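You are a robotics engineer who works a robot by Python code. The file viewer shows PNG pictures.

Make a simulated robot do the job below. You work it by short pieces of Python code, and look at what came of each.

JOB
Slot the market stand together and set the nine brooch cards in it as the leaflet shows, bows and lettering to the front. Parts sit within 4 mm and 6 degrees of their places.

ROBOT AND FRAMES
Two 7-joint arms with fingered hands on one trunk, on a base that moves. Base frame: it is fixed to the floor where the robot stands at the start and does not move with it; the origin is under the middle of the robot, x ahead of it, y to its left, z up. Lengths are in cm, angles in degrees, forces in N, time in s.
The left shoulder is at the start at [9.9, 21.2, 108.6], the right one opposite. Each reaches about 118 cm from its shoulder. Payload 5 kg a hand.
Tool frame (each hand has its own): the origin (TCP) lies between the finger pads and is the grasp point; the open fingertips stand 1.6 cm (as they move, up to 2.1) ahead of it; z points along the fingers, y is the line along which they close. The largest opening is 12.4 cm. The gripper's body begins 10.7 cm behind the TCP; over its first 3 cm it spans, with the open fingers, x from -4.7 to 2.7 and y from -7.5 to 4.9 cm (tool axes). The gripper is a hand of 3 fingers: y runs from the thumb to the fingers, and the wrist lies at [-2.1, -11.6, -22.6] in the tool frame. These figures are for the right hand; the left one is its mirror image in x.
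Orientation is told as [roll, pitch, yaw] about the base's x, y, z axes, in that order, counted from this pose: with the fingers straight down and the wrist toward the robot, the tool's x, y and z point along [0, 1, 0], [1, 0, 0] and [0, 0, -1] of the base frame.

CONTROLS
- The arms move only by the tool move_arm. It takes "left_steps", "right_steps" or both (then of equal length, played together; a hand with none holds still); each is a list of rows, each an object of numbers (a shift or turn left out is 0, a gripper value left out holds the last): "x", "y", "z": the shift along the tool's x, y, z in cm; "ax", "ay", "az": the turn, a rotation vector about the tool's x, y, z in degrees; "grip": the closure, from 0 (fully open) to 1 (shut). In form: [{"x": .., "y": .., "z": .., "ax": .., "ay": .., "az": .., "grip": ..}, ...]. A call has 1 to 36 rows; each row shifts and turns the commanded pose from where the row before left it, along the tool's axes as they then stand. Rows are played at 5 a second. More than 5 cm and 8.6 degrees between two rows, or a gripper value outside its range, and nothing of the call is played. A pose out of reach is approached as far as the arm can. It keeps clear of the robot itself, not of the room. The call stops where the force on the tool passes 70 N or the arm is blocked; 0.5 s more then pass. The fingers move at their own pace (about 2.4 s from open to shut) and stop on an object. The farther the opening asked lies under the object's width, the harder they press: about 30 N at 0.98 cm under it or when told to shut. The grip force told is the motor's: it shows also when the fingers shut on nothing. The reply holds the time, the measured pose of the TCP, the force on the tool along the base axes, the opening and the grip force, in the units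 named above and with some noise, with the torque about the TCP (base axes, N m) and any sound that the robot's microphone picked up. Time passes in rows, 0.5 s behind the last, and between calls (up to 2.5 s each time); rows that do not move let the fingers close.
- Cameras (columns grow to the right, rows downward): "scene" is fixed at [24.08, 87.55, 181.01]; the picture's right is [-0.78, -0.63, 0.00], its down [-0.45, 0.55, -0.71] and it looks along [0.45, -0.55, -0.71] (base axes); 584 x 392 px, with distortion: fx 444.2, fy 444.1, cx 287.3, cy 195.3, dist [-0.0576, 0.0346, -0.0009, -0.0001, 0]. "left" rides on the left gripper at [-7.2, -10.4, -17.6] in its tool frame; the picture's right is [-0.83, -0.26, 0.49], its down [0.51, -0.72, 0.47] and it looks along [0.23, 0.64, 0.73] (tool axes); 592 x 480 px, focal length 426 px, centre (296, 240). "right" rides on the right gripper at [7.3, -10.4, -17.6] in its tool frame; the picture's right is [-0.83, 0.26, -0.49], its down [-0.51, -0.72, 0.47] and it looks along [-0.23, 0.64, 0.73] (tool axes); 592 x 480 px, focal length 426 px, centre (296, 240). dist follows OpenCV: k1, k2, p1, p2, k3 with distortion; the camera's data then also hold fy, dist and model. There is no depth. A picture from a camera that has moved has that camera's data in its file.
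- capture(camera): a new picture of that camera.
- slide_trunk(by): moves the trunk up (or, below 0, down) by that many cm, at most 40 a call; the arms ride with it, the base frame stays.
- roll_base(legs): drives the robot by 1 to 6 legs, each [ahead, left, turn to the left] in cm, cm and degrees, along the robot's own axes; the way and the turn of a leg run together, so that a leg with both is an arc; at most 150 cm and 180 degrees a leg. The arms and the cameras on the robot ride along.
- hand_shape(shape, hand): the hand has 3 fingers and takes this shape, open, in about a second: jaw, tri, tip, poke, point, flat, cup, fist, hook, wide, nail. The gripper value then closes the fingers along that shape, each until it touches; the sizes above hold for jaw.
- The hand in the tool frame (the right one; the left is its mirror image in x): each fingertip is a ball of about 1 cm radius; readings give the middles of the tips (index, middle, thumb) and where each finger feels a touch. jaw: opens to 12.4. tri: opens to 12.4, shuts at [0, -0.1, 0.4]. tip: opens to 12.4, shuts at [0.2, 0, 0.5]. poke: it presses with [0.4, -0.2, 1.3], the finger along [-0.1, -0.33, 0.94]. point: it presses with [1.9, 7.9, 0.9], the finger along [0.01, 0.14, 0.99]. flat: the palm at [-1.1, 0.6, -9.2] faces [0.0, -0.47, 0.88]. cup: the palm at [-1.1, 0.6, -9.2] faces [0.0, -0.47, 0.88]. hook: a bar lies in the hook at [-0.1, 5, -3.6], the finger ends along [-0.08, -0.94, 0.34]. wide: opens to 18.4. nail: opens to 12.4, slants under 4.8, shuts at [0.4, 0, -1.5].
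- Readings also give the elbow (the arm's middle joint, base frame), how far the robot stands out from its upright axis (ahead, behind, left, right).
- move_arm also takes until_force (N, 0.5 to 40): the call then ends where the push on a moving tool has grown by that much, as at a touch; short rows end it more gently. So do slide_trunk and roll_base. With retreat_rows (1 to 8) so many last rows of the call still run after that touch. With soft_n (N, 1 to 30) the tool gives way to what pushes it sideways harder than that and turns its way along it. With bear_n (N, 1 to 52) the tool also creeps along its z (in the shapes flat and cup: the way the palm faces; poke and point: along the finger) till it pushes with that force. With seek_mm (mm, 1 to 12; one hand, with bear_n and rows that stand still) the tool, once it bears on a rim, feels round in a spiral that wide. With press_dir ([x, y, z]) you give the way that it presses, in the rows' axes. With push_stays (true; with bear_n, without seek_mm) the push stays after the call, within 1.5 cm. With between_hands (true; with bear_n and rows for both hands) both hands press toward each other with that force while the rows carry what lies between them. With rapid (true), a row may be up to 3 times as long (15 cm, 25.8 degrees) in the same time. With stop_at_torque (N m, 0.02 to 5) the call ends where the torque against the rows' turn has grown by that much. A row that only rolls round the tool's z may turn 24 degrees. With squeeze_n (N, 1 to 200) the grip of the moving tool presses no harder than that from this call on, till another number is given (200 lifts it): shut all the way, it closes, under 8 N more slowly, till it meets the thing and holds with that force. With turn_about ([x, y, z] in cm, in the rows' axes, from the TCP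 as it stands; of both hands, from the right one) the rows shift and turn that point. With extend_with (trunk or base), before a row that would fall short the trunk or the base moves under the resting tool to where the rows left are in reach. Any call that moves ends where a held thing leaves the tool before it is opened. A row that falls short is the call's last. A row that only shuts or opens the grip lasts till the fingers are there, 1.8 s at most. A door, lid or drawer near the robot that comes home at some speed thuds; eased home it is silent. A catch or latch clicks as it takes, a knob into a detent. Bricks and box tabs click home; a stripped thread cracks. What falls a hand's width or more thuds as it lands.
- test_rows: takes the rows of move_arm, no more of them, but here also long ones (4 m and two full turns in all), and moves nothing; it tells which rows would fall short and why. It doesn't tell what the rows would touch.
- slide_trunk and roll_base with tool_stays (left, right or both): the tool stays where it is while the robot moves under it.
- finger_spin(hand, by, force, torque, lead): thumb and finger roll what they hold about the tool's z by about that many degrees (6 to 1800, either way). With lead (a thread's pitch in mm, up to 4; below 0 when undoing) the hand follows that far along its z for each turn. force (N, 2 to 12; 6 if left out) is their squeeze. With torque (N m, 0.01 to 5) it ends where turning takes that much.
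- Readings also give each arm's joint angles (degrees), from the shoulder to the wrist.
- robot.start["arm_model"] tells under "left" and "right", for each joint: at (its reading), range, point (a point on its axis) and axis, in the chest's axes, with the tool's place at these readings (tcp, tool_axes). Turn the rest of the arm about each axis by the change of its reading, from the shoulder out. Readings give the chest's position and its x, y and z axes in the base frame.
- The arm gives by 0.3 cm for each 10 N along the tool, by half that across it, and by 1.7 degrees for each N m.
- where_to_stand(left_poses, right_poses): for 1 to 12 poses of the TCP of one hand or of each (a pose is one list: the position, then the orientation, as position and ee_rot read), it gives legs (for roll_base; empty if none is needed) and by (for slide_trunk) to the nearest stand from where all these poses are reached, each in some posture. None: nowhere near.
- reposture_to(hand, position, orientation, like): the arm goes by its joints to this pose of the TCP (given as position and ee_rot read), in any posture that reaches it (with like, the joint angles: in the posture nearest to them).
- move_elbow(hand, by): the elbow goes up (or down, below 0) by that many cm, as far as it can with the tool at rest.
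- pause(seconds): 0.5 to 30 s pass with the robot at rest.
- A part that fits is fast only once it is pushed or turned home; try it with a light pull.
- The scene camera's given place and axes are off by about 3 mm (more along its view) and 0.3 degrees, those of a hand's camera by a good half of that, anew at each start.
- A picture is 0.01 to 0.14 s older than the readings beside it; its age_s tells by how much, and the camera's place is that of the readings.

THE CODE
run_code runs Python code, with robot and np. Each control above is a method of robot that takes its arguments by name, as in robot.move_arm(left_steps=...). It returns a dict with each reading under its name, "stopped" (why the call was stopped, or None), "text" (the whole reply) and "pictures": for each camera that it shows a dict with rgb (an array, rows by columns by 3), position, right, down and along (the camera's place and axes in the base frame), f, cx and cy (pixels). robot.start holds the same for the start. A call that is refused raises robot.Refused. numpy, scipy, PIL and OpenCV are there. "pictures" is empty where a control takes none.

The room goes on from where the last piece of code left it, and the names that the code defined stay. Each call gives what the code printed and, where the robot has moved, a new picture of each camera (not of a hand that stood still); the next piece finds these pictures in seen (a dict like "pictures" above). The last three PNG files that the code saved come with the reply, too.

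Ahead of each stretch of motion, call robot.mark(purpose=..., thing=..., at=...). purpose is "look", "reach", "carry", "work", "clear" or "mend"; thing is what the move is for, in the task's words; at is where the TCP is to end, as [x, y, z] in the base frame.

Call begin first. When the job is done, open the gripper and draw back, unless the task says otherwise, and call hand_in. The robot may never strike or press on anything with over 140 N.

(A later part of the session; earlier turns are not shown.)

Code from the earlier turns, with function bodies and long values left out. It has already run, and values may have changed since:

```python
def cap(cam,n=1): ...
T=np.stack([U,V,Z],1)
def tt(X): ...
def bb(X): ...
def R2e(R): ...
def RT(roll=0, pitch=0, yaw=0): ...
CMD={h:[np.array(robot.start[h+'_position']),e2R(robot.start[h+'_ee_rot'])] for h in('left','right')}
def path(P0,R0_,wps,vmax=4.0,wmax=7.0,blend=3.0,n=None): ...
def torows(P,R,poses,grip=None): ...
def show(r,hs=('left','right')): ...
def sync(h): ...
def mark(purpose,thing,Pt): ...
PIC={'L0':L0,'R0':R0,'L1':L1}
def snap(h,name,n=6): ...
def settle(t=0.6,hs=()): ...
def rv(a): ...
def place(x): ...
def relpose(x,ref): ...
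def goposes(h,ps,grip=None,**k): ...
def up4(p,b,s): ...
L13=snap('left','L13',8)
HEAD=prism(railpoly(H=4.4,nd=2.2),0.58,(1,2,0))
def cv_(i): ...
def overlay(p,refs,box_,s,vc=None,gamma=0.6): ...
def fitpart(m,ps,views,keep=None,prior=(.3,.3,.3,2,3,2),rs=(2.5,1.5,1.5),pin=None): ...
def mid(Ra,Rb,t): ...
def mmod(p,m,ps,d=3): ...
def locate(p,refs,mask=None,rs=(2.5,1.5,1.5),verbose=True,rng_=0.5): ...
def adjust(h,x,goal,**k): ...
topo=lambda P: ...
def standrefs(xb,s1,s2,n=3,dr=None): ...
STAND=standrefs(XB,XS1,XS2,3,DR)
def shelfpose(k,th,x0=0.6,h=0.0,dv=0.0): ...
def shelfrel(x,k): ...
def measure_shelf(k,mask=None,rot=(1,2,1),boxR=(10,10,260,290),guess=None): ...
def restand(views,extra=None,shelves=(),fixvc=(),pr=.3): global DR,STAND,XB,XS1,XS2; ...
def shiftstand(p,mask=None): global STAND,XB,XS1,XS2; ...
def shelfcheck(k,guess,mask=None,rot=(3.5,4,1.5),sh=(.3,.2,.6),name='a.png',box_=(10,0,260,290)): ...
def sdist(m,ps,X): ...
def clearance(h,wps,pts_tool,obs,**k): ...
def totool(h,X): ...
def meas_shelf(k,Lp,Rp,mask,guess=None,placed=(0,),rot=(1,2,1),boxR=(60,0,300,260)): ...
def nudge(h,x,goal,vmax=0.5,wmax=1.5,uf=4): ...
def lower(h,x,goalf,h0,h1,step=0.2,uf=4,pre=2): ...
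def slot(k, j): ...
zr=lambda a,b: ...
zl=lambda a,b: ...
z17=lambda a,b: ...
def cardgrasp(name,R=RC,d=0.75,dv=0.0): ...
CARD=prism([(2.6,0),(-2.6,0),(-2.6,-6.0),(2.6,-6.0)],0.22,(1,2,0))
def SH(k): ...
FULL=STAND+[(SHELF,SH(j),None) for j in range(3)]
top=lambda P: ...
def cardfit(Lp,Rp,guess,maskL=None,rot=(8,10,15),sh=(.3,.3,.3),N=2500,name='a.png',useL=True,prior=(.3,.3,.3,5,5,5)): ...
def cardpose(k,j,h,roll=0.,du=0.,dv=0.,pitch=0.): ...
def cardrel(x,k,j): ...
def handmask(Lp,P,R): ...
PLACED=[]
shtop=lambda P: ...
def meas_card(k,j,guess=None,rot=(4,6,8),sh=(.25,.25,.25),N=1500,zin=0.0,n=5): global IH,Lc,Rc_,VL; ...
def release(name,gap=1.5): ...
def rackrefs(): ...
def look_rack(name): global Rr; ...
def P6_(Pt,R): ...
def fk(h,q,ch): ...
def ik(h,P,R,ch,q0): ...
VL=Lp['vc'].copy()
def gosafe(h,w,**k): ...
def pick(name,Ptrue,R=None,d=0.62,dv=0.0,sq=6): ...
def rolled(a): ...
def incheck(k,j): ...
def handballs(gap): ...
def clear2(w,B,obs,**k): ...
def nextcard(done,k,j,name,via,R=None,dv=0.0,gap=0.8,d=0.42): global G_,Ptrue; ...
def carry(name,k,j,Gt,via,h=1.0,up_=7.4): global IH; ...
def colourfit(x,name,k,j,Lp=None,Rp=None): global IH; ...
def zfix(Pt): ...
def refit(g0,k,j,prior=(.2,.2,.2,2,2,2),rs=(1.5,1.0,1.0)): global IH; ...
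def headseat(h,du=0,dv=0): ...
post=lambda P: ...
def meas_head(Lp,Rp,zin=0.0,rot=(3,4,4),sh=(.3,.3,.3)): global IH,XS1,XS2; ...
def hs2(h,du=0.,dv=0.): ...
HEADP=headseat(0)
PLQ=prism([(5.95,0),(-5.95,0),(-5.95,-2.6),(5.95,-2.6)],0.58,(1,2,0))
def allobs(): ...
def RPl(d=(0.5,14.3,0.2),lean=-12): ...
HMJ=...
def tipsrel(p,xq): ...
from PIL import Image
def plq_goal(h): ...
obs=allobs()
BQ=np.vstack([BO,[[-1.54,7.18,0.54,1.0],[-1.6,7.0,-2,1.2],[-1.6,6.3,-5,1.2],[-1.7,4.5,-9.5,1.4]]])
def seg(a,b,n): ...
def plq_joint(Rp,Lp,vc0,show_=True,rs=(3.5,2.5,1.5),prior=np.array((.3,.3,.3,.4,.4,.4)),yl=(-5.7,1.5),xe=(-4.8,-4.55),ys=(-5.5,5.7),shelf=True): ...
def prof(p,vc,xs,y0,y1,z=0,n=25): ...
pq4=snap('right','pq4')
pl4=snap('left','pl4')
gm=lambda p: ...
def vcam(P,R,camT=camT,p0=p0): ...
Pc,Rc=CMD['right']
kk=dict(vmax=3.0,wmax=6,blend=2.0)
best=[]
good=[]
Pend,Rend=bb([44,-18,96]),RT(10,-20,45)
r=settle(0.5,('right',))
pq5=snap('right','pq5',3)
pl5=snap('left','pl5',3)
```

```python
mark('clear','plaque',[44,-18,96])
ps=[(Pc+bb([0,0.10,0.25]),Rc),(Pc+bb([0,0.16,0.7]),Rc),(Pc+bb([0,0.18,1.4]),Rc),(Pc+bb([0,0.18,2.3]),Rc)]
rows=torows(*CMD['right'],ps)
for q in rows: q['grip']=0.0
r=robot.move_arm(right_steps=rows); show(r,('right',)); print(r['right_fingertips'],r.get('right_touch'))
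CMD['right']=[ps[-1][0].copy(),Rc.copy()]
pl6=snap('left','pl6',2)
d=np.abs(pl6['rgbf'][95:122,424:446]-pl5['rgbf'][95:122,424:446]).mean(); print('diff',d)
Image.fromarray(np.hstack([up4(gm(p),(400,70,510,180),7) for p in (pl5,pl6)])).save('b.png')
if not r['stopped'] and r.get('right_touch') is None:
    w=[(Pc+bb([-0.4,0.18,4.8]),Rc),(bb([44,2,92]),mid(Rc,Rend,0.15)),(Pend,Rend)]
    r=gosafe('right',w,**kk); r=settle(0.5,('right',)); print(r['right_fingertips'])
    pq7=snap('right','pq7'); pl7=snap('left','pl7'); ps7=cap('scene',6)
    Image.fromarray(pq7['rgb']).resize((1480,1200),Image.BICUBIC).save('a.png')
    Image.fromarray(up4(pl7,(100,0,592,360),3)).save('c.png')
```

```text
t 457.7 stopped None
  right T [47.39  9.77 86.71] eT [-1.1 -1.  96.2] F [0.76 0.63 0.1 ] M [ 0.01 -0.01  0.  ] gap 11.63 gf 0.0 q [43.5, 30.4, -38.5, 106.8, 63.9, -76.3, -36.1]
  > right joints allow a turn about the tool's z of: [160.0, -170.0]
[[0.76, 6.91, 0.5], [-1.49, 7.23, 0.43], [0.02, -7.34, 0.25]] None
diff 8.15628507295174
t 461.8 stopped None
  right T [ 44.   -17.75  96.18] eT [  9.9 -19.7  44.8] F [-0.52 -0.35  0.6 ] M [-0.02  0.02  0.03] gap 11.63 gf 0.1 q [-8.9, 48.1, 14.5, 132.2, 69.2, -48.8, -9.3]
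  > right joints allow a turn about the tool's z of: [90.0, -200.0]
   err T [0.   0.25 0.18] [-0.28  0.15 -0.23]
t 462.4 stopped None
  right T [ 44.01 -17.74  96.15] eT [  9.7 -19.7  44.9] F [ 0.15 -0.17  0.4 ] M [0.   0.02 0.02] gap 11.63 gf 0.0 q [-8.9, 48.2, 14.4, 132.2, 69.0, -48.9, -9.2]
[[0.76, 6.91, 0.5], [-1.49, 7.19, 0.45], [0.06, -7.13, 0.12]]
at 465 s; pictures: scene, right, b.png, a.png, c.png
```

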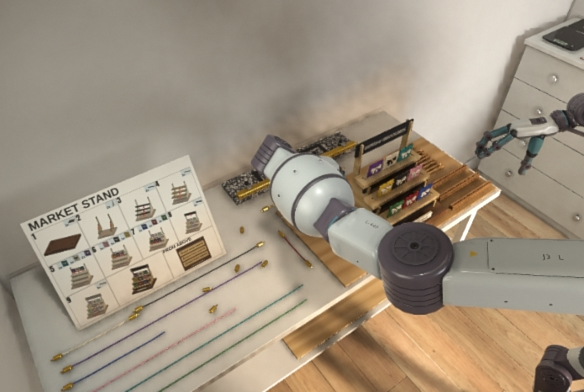

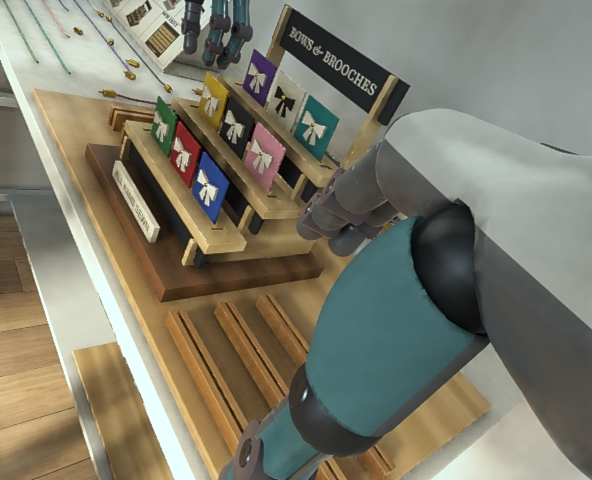

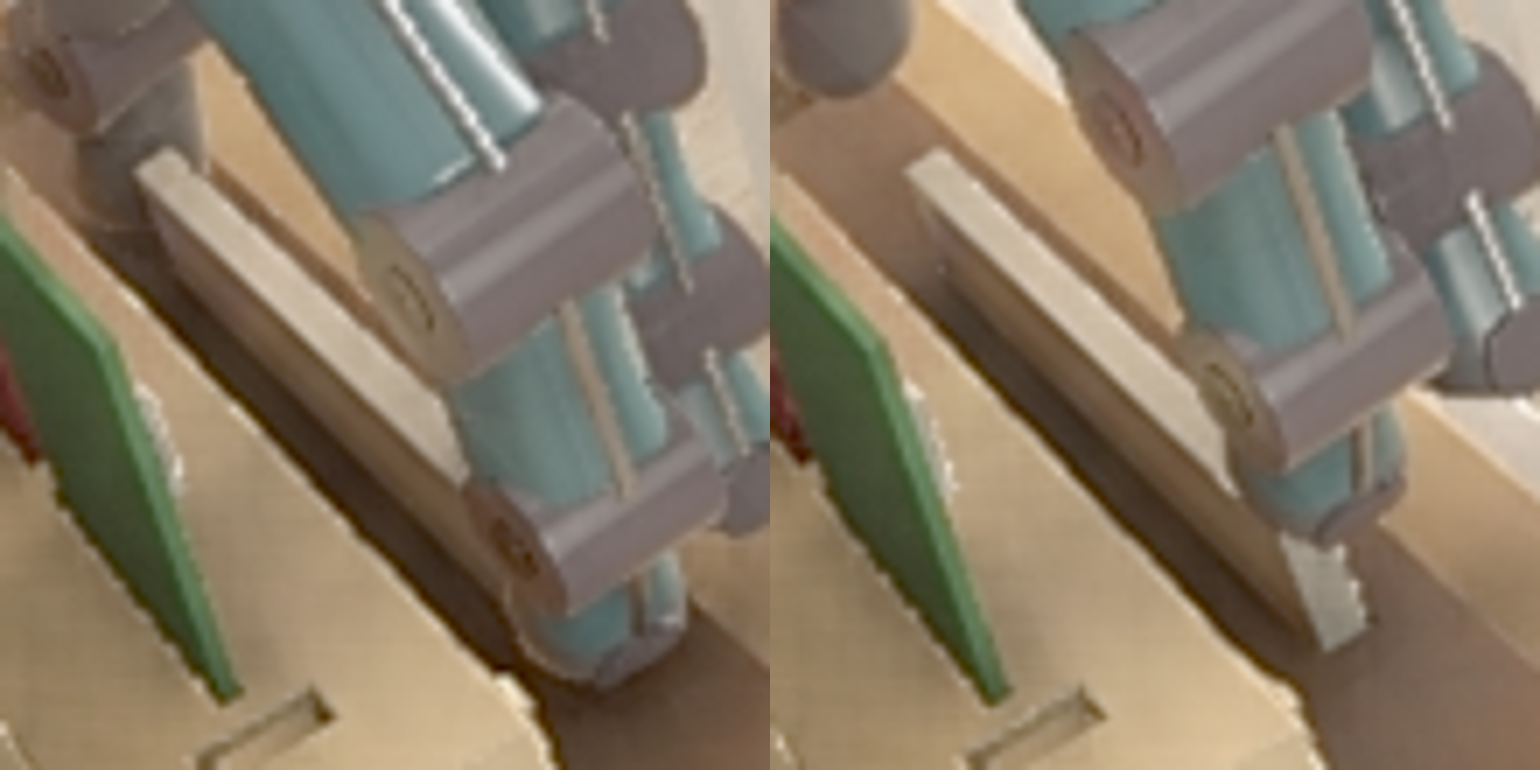

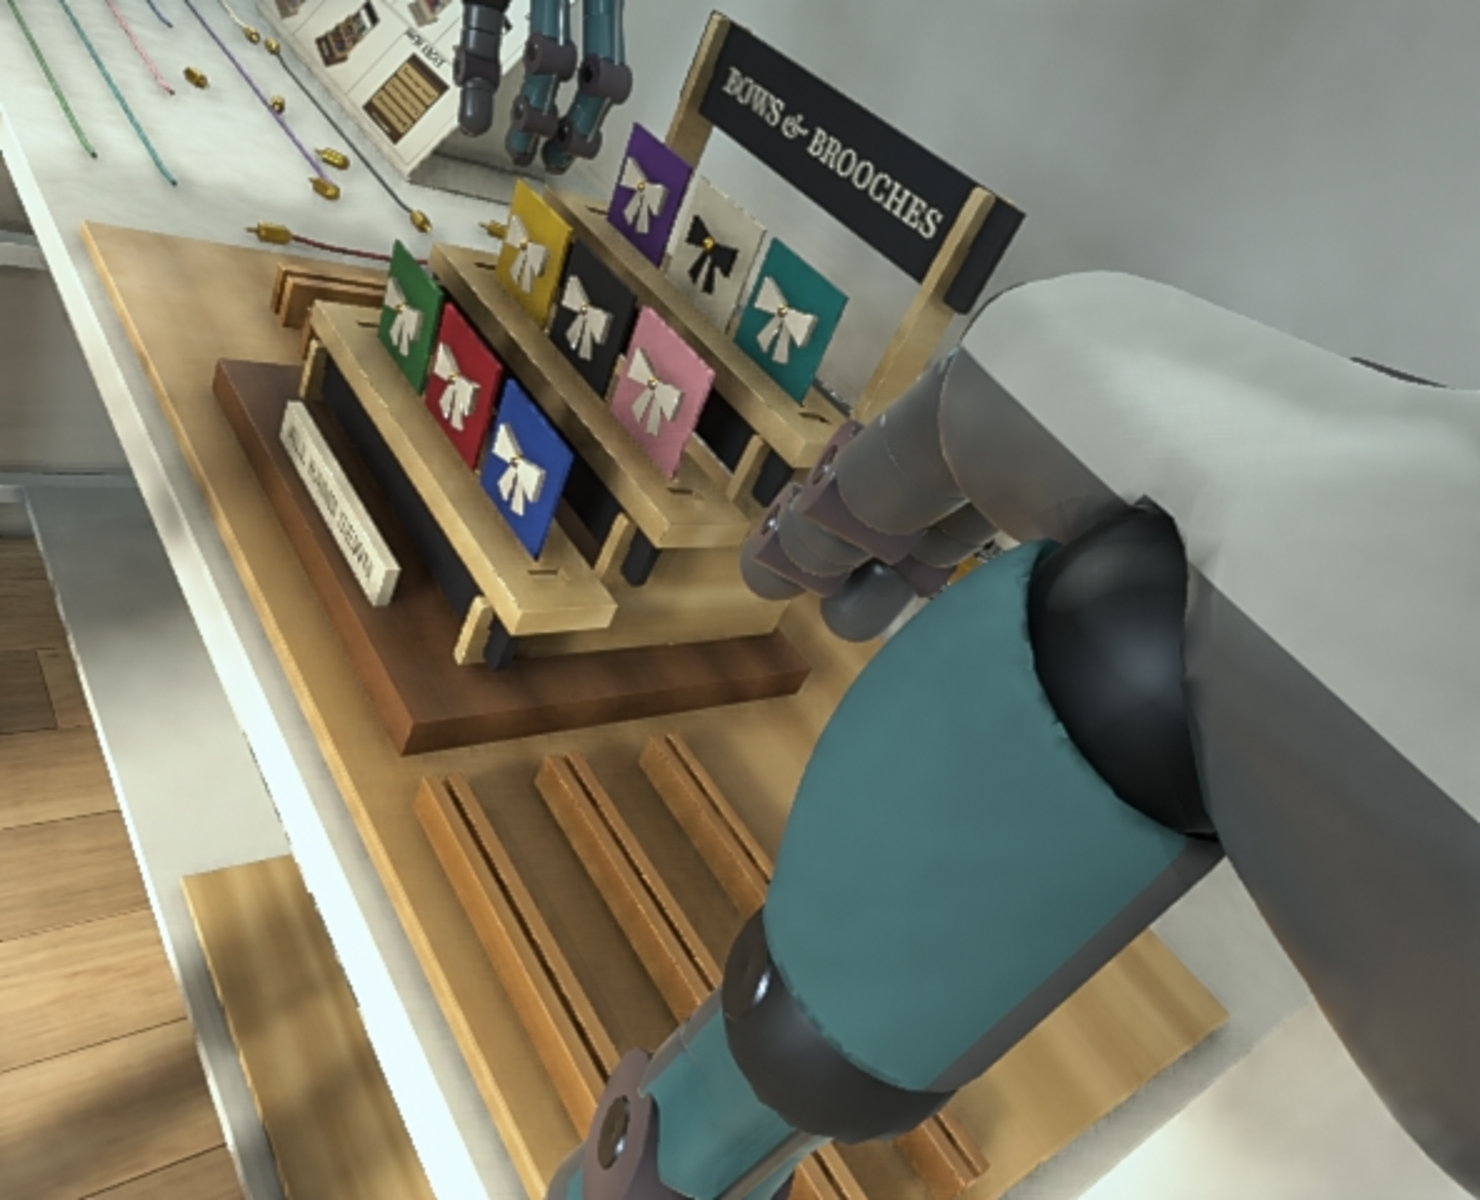

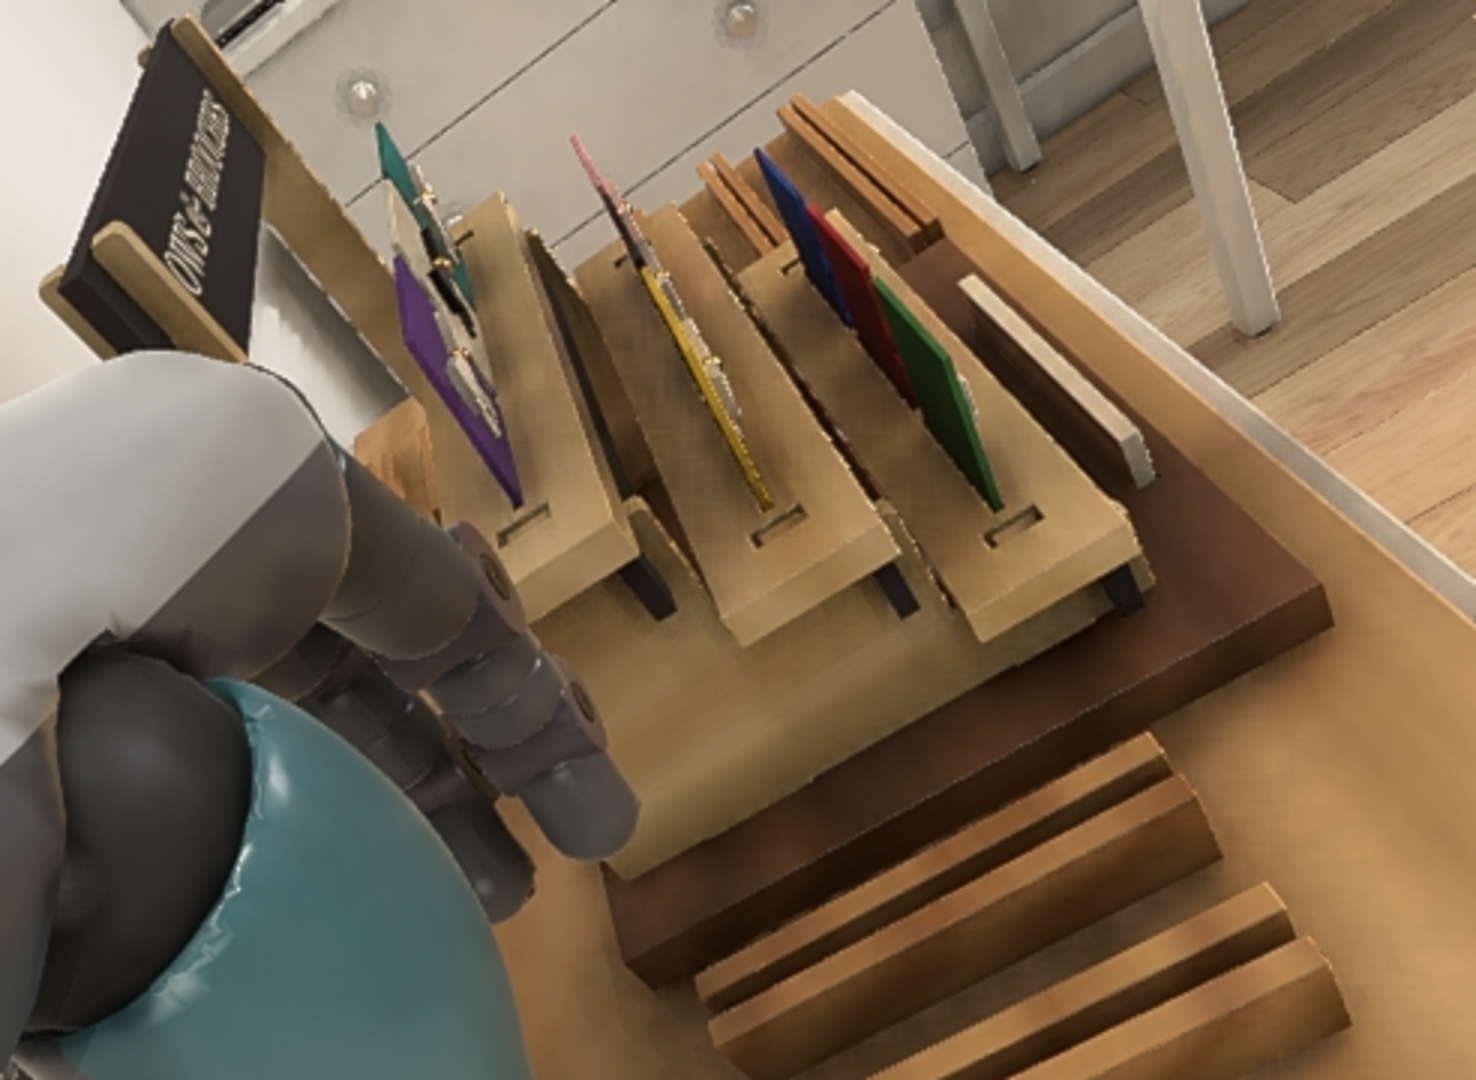

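```python
pq7['hm']=HMJ; pl7['hm']=L13['hm']; pl7['vc']=VL
PLP=plq_goal(-0.9)
occ=lambda p,lst,d=3: np.max([mmod(p,m,ps,d) for m,ps in lst],0)
pq7['vc']=np.zeros(6)
Pt7,Rt7=locate(pq7,[STAND[0]]+FULL[6:]+[(HEAD,HEADP,None)],mask=occ(pq7,[(CARD,ps) for ps in PLACED]+[(PLQ,PLP)],4))
allm=[STAND[0]]+FULL[6:]+[(CARD,ps,None) for ps in PLACED]+[(HEAD,HEADP,None),(PLQ,PLP,None)]
Image.fromarray(overlay(pq7,allm,(70,0,420,310),4.2,vc=pq7['vc'],gamma=0.7)).save('a.png')
Image.fromarray(overlay(pl7,allm,(105,0,555,260),3.4,vc=VL,gamma=0.7)).save('b.png')
```

```text
n [185, 258, 116, 61, 346] med|e| [0.49, 0.28, 0.25, 0.5, 0.42]
score 0.8 vc [ 0.16  0.09  0.13 -0.11  0.01  0.01] true [ 44.02 -17.88  96.17] [  9.92 -19.54  44.94] true-reading [ 0.01 -0.14  0.02]
at 465 s; pictures: a.png, b.png
```

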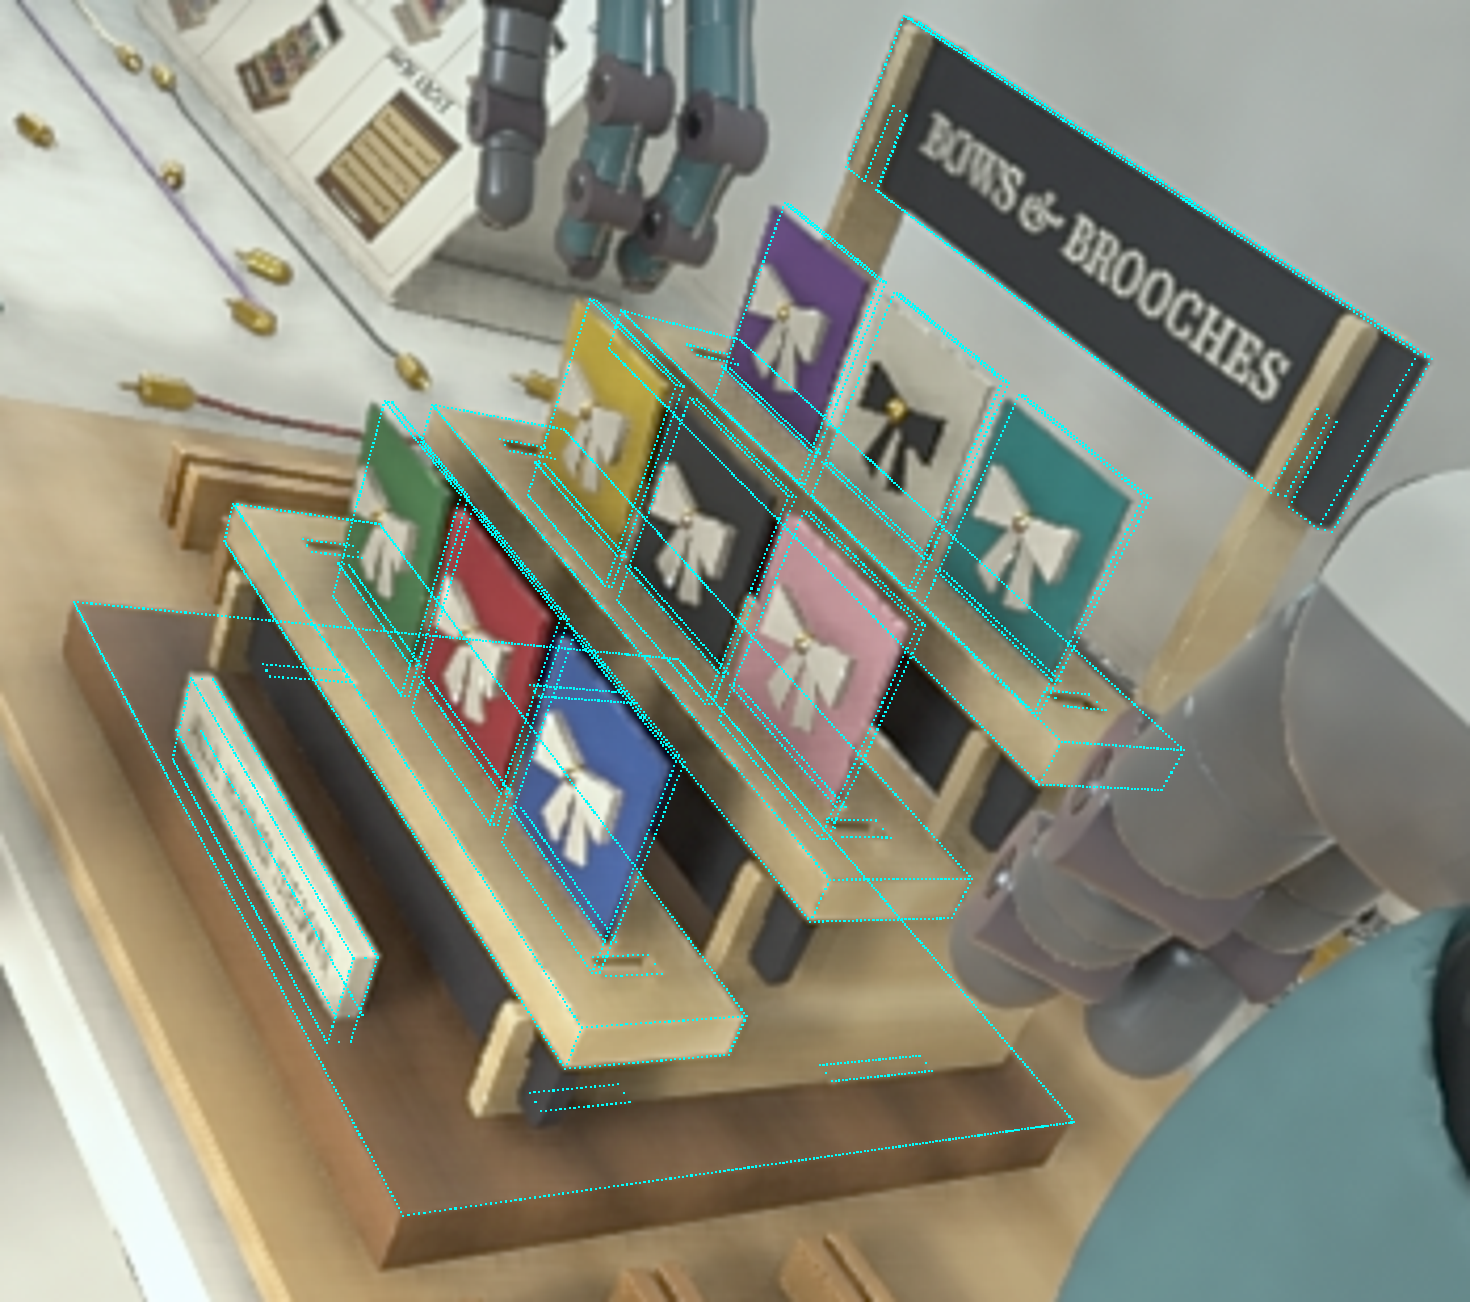

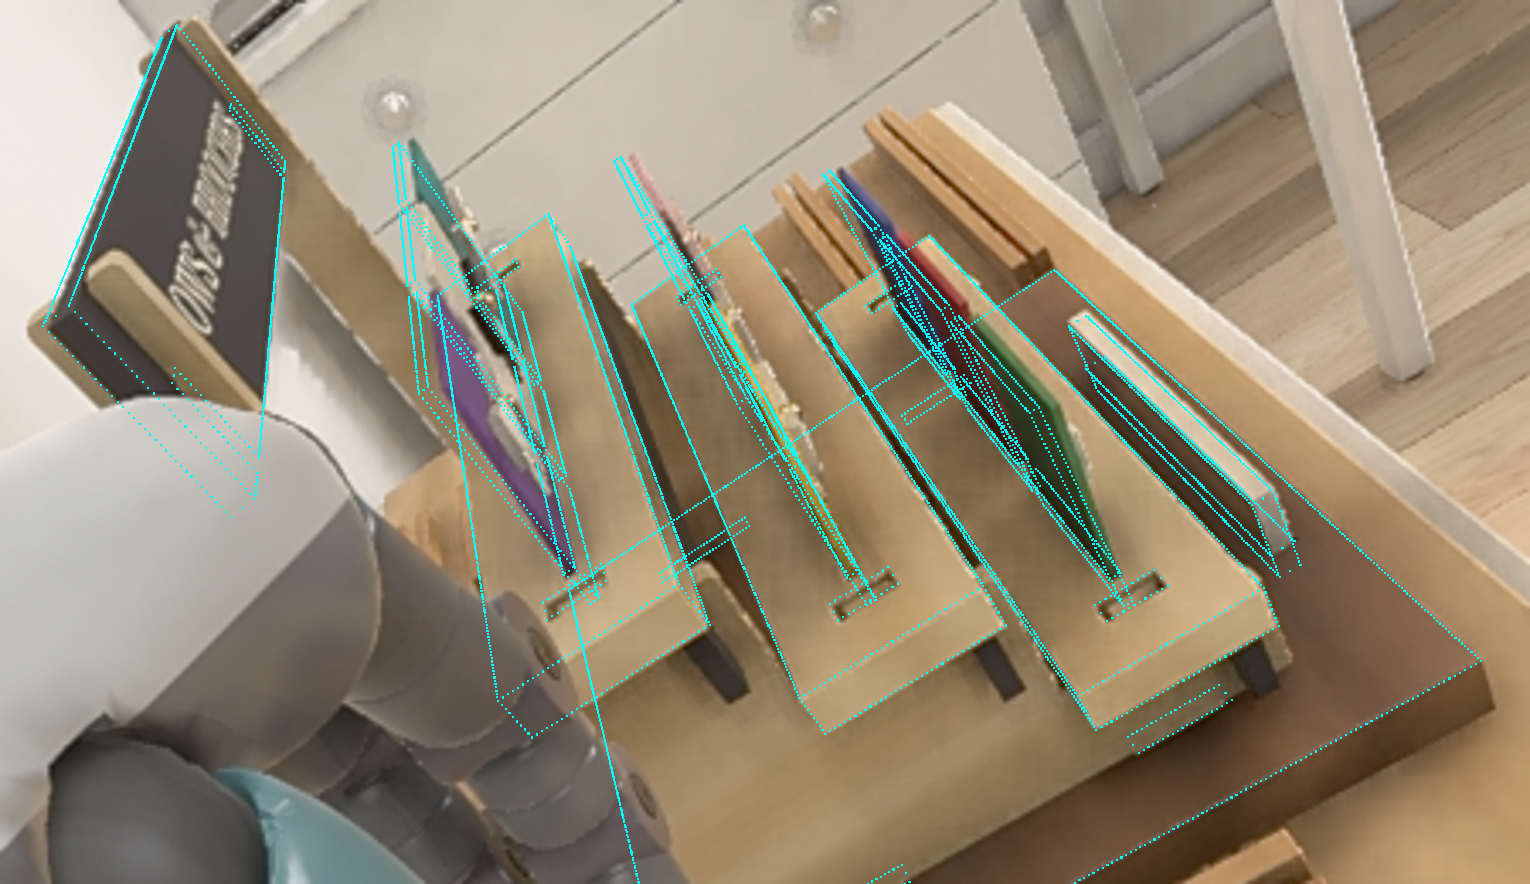

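```python
names=['purple','cream','teal','pink','black','yellow','blue','red','green']
for i,ps in enumerate(PLACED):
    R,t=ps; piv=t+R@[0,0,-5.5]; dR=rv([0,-3.2,0]); g=(dR@R,piv+dR@(t-piv))
    oth=[(CARD,(dR@q[0],(q[1]+q[0]@[0,0,-5.5])+dR@(q[0]@[0,0,5.5]))) for j,q in enumerate(PLACED) if j!=i]
    def front(p): 
        c=tt(p['position']); return [o for o in oth if np.linalg.norm(o[1][1]-c)<np.linalg.norm(t-c)]
    vs=[dict(p=p,mask=occ(p,front(p),1) if front(p) else None) for p in(pq7,pl7)]
    import io,contextlib
    with contextlib.redirect_stdout(io.StringIO()):
        x,tm=fitpart(CARD,g,vs,keep=lambda P:P[:,2]>-4.8,prior=(.2,.15,.15,1.5,2,1.5),rs=(2,1.5,1.2))
    Rx,tx=place(x); cen=R.T@(tx+Rx@[0,0,-3]-(t+R@[0,0,-3]))
    print(names[i],'top off',relpose(x,ps)[0],'centre off',cen,'rot',relpose(x,ps)[1])
with contextlib.redirect_stdout(io.StringIO()):
    x,tm=fitpart(PLQ,PLP,[dict(p=pq7),dict(p=pl7)],keep=lambda P:P[:,2]>-1.5,prior=(.2,.2,.2,1.5,3,1.5),rs=(2,1.5,1.2))
print('plaque',relpose(x,PLP))
with contextlib.redirect_stdout(io.StringIO()):
    x,tm=fitpart(HEAD,HEADP,[dict(p=pq7),dict(p=pl7)],prior=(.2,.2,.2,1.5,3,1.5),rs=(2,1.5,1.2))
print('header',relpose(x,HEADP))
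print(list(PIC.keys())[:40])
import os; print([f for f in os.listdir('.') if f.endswith('.png')])
```

```text
purple top off [-0.33  0.02 -0.15] centre off [-0.1   0.01 -0.14] rot [-0.18 -4.35  1.31]
cream top off [-0.27  0.11 -0.13] centre off [-0.04  0.13 -0.12] rot [ 0.37 -4.41 -0.06]
teal top off [-0.19  0.13 -0.21] centre off [-0.02  0.13 -0.2 ] rot [ 0.08 -3.23  0.35]
pink top off [-0.38  0.11 -0.04] centre off [-0.17  0.08 -0.04] rot [-0.51 -3.95  0.34]
black top off [-0.4  -0.11 -0.1 ] centre off [-0.24 -0.13 -0.1 ] rot [-0.31 -3.16 -0.12]
yellow top off [-0.43  0.01 -0.05] centre off [-0.2  -0.01 -0.04] rot [-0.42 -4.31 -0.46]
blue top off [-0.36 -0.02 -0.08] centre off [-0.19 -0.02 -0.08] rot [-0.   -3.14  0.2 ]
red top off [-0.41  0.05 -0.05] centre off [-0.21  0.02 -0.05] rot [-0.58 -3.76 -0.36]
green top off [-0.38  0.01 -0.  ] centre off [-0.17 -0.02  0.01] rot [-0.61 -4.02  0.39]
plaque (array([-0.04, -0.12,  0.17]), array([0.05, 2.29, 0.01]))
header (array([-0.18, -0.03,  0.02]), array([-0.11, -1.95,  0.01]))
['L0', 'R0', 'L1', 'L2', 'R1', 'R2', 'R3', 'L3', 'R4', 'R5', 'L5', 'R6', 'L6', 'R7', 'L7', 'R8', 'L8', 'R9', 'L9', 'L10', 'R10', 'L11', 'R11', 'L12', 'R12', 'L13', 'R13', 'R14', 'R15', 'R16', 'R17', 'L17', 'R18', 'L18', 'R19', 'R20', 'tmpR', 'tmpL', 'R24', 'L24']
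['a.png', 'c.png', 'b.png']
at 465 s; pictures: none, as the robot has not moved
```

```python
ims=[np.array(Image.fromarray(PIC[n]['rgb']).resize((444,360))) for n in ['L0','L1','L2','L3','L5','L6','L7','L8']]
Image.fromarray(np.vstack([np.hstack(ims[:4]),np.hstack(ims[4:])])).save('a.png')
```

```text
at 465 s; pictures: a.png
```

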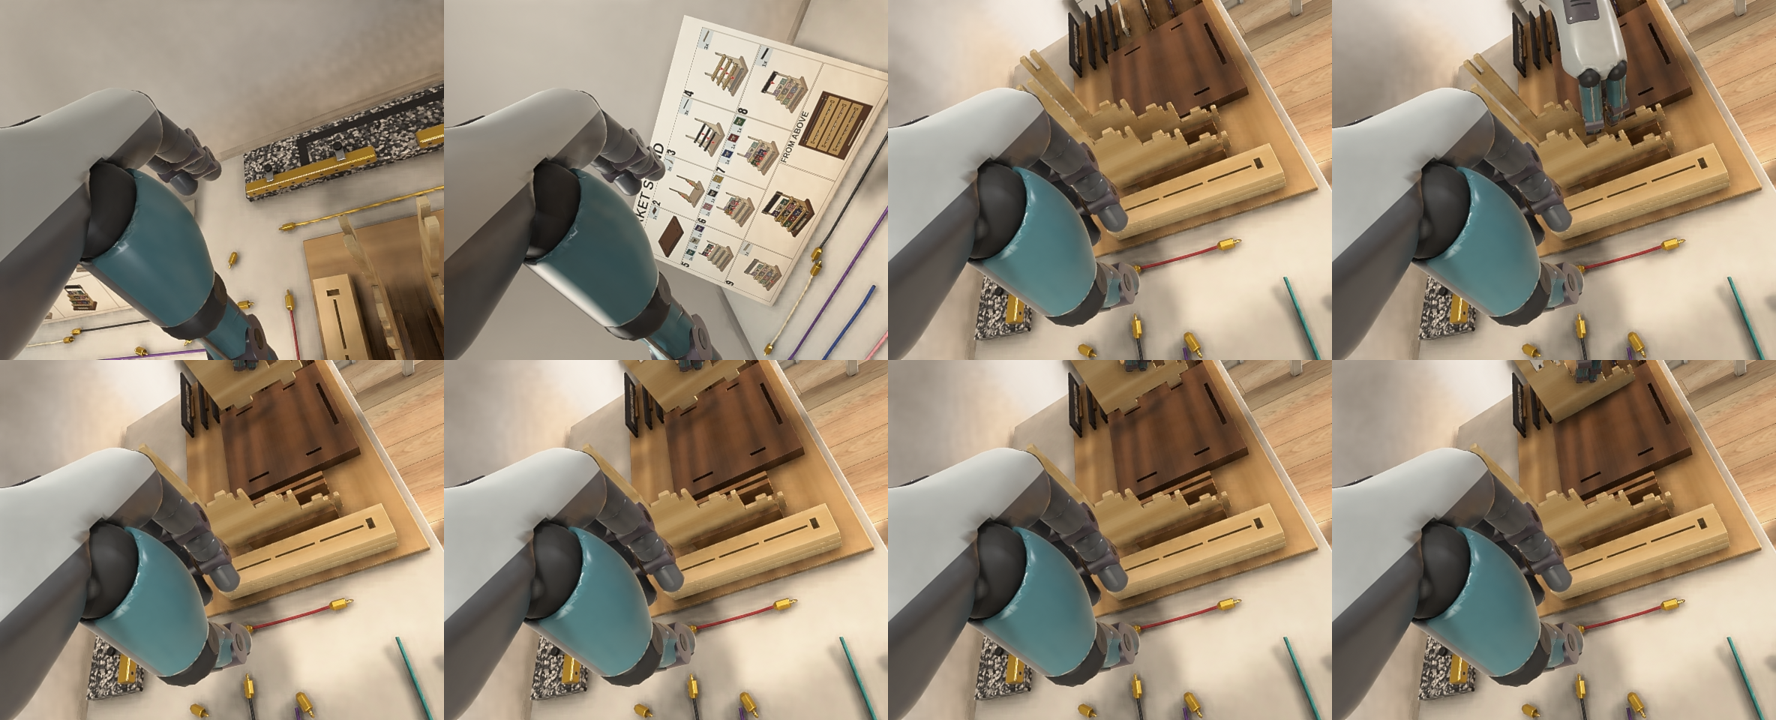

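```python
p=PIC['L1']; im=Image.fromarray(p['rgb']).crop((395,225,525,345)).resize((1170,1080),Image.LANCZOS).rotate(-72,resample=Image.BICUBIC,expand=False); im.save('a.png')
sync('left'); Pl,Rl=CMD['left']; print(tt(Pl),R2e(T.T@Rl))
for tgt,Re in(([52,42,104],RT(0,-10,-70)),([50,42,102],RT(0,-15,-60)),([54,42,104],Rl)):
    wl=[(bb(tgt),Re)]; rows=torows(Pl,Rl,path(Pl,Rl,wl,vmax=3.0)); print(tgt,len(rows),robot.test_rows(left_steps=rows)['text'][:200])
```

```text
[63.77 32.51 94.3 ] [  0.2 -10.2 -89.7]
[52, 42, 104] 8 every row is in reach
left fingertips at the last pose, as now bent (base frame): [[60.8, 22.9, 104.2], [63.2, 23.1, 104.1], [61.2, 30.1, 103.1]]
[50, 42, 102] 9 every row is in reach
left fingertips at the last pose, as now bent (base frame): [[59.5, 23.4, 102.6], [61.8, 24.0, 102.4], [58.6, 30.5, 100.8]]
[54, 42, 104] 8 every row is in reach
left fingertips at the last pose, as now bent (base frame): [[61.5, 22.7, 104.3], [63.9, 22.2, 104.1], [64.3, 29.5, 103.1]]
at 467 s; pictures: scene, a.png
```

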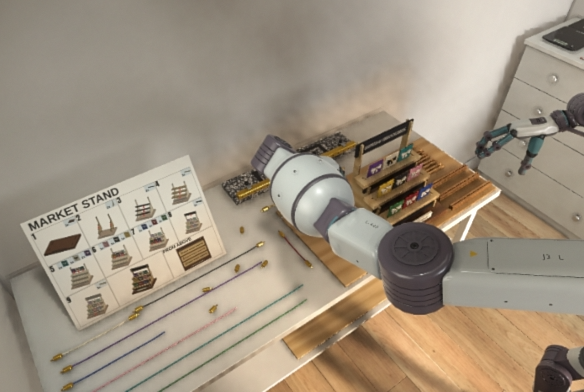

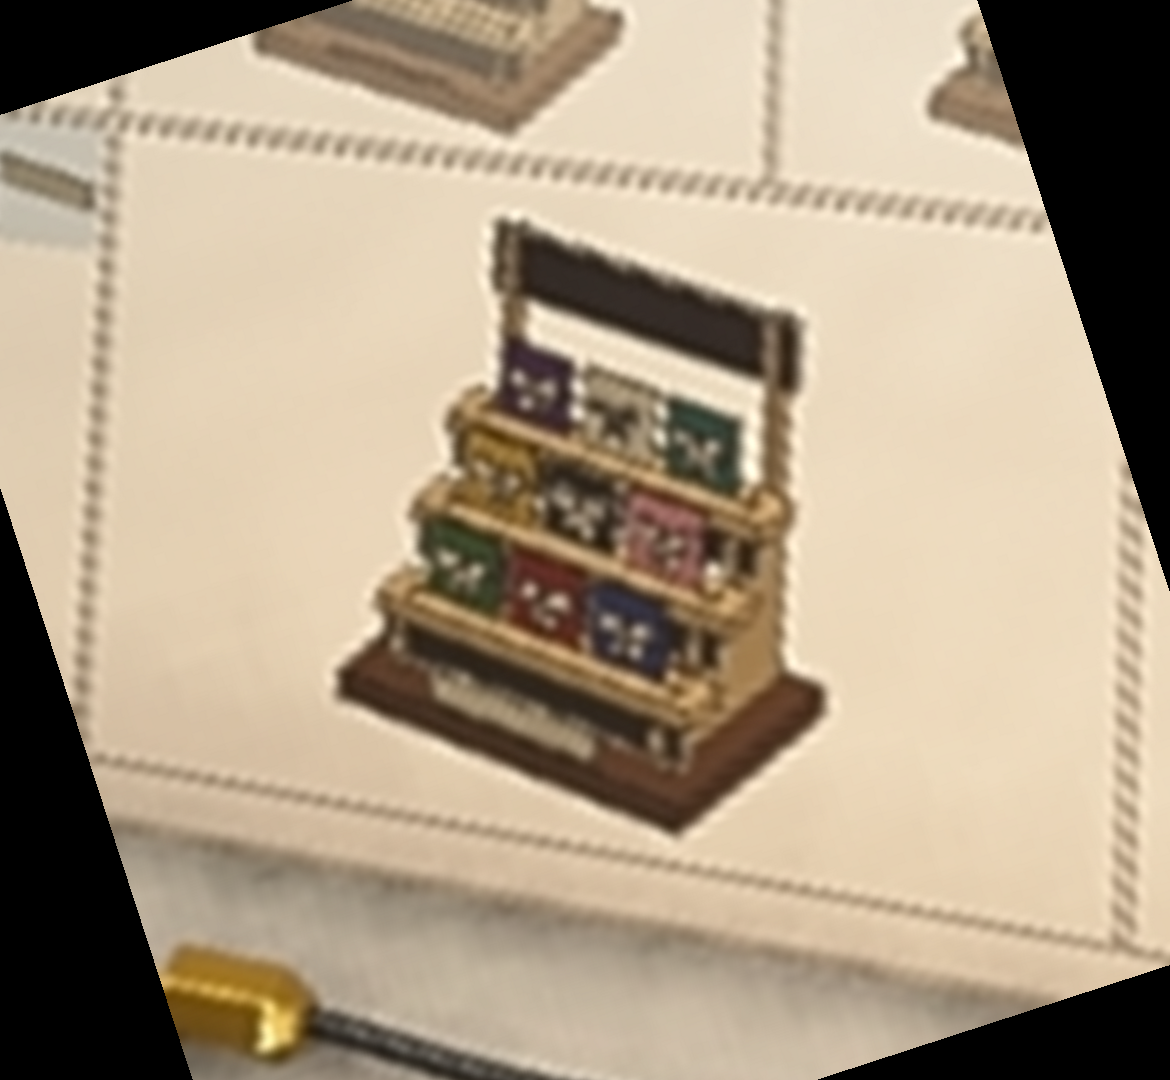

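```python
tgt=[50,42,102]; mark('clear','market stand',tgt)
ps=path(Pl,Rl,[(bb(tgt),RT(0,-15,-60))],vmax=3.0); rows=torows(Pl,Rl,ps)
g0=1-5.2/12.4
for i,q in enumerate(rows): q['grip']=float(round(max(0,g0*(1-(i+1)/(len(rows)-1))),3))
r=robot.move_arm(left_steps=rows); show(r); CMD['left']=[ps[-1][0].copy(),ps[-1][1].copy()]
print(r['left_fingertips'],r['right_fingertips'])
pl8=snap('left','pl8',4); pq8=snap('right','pq8',4); ps8=cap('scene',6)
Image.fromarray(pl8['rgb']).resize((1184,960),Image.BICUBIC).save('a.png')
Image.fromarray(up4(pq8,(70,0,420,310),3.5)).save('b.png')
s0=robot.start['pictures']['scene']['rgb']
Image.fromarray(np.vstack([up4(dict(rgb=s0),(0,90,520,392),2.4),up4(ps8,(0,90,520,392),2.4)])).save('c.png')
```

```text
t 469.4 stopped None
  left T [ 49.97  41.88 102.01] eT [  0.2 -14.9 -60.1] F [-0.28 -0.49  0.5 ] M [-0.01 -0.02 -0.01] gap 11.28 gf 0.1 q [85.0, 62.2, -78.2, 91.5, 126.3, -53.0, -65.2]
  right T [ 44.   -17.74  96.14] eT [  9.7 -19.7  44.9] F [-0.34  0.11  0.4 ] M [ 0.01 -0.02 -0.05] gap 11.63 gf 0.0 q [-8.8, 48.2, 14.6, 132.4, 69.1, -49.0, -9.1]
  > left joints allow a turn about the tool's z of: [130.0, -40.0]
[[-0.9, 6.38, 0.52], [1.59, 6.63, 0.48], [0.02, -6.81, 0.34]] [[0.76, 6.91, 0.5], [-1.49, 7.19, 0.45], [0.06, -7.13, 0.12]]
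at 471 s; pictures: scene, left, a.png, b.png, c.png
```

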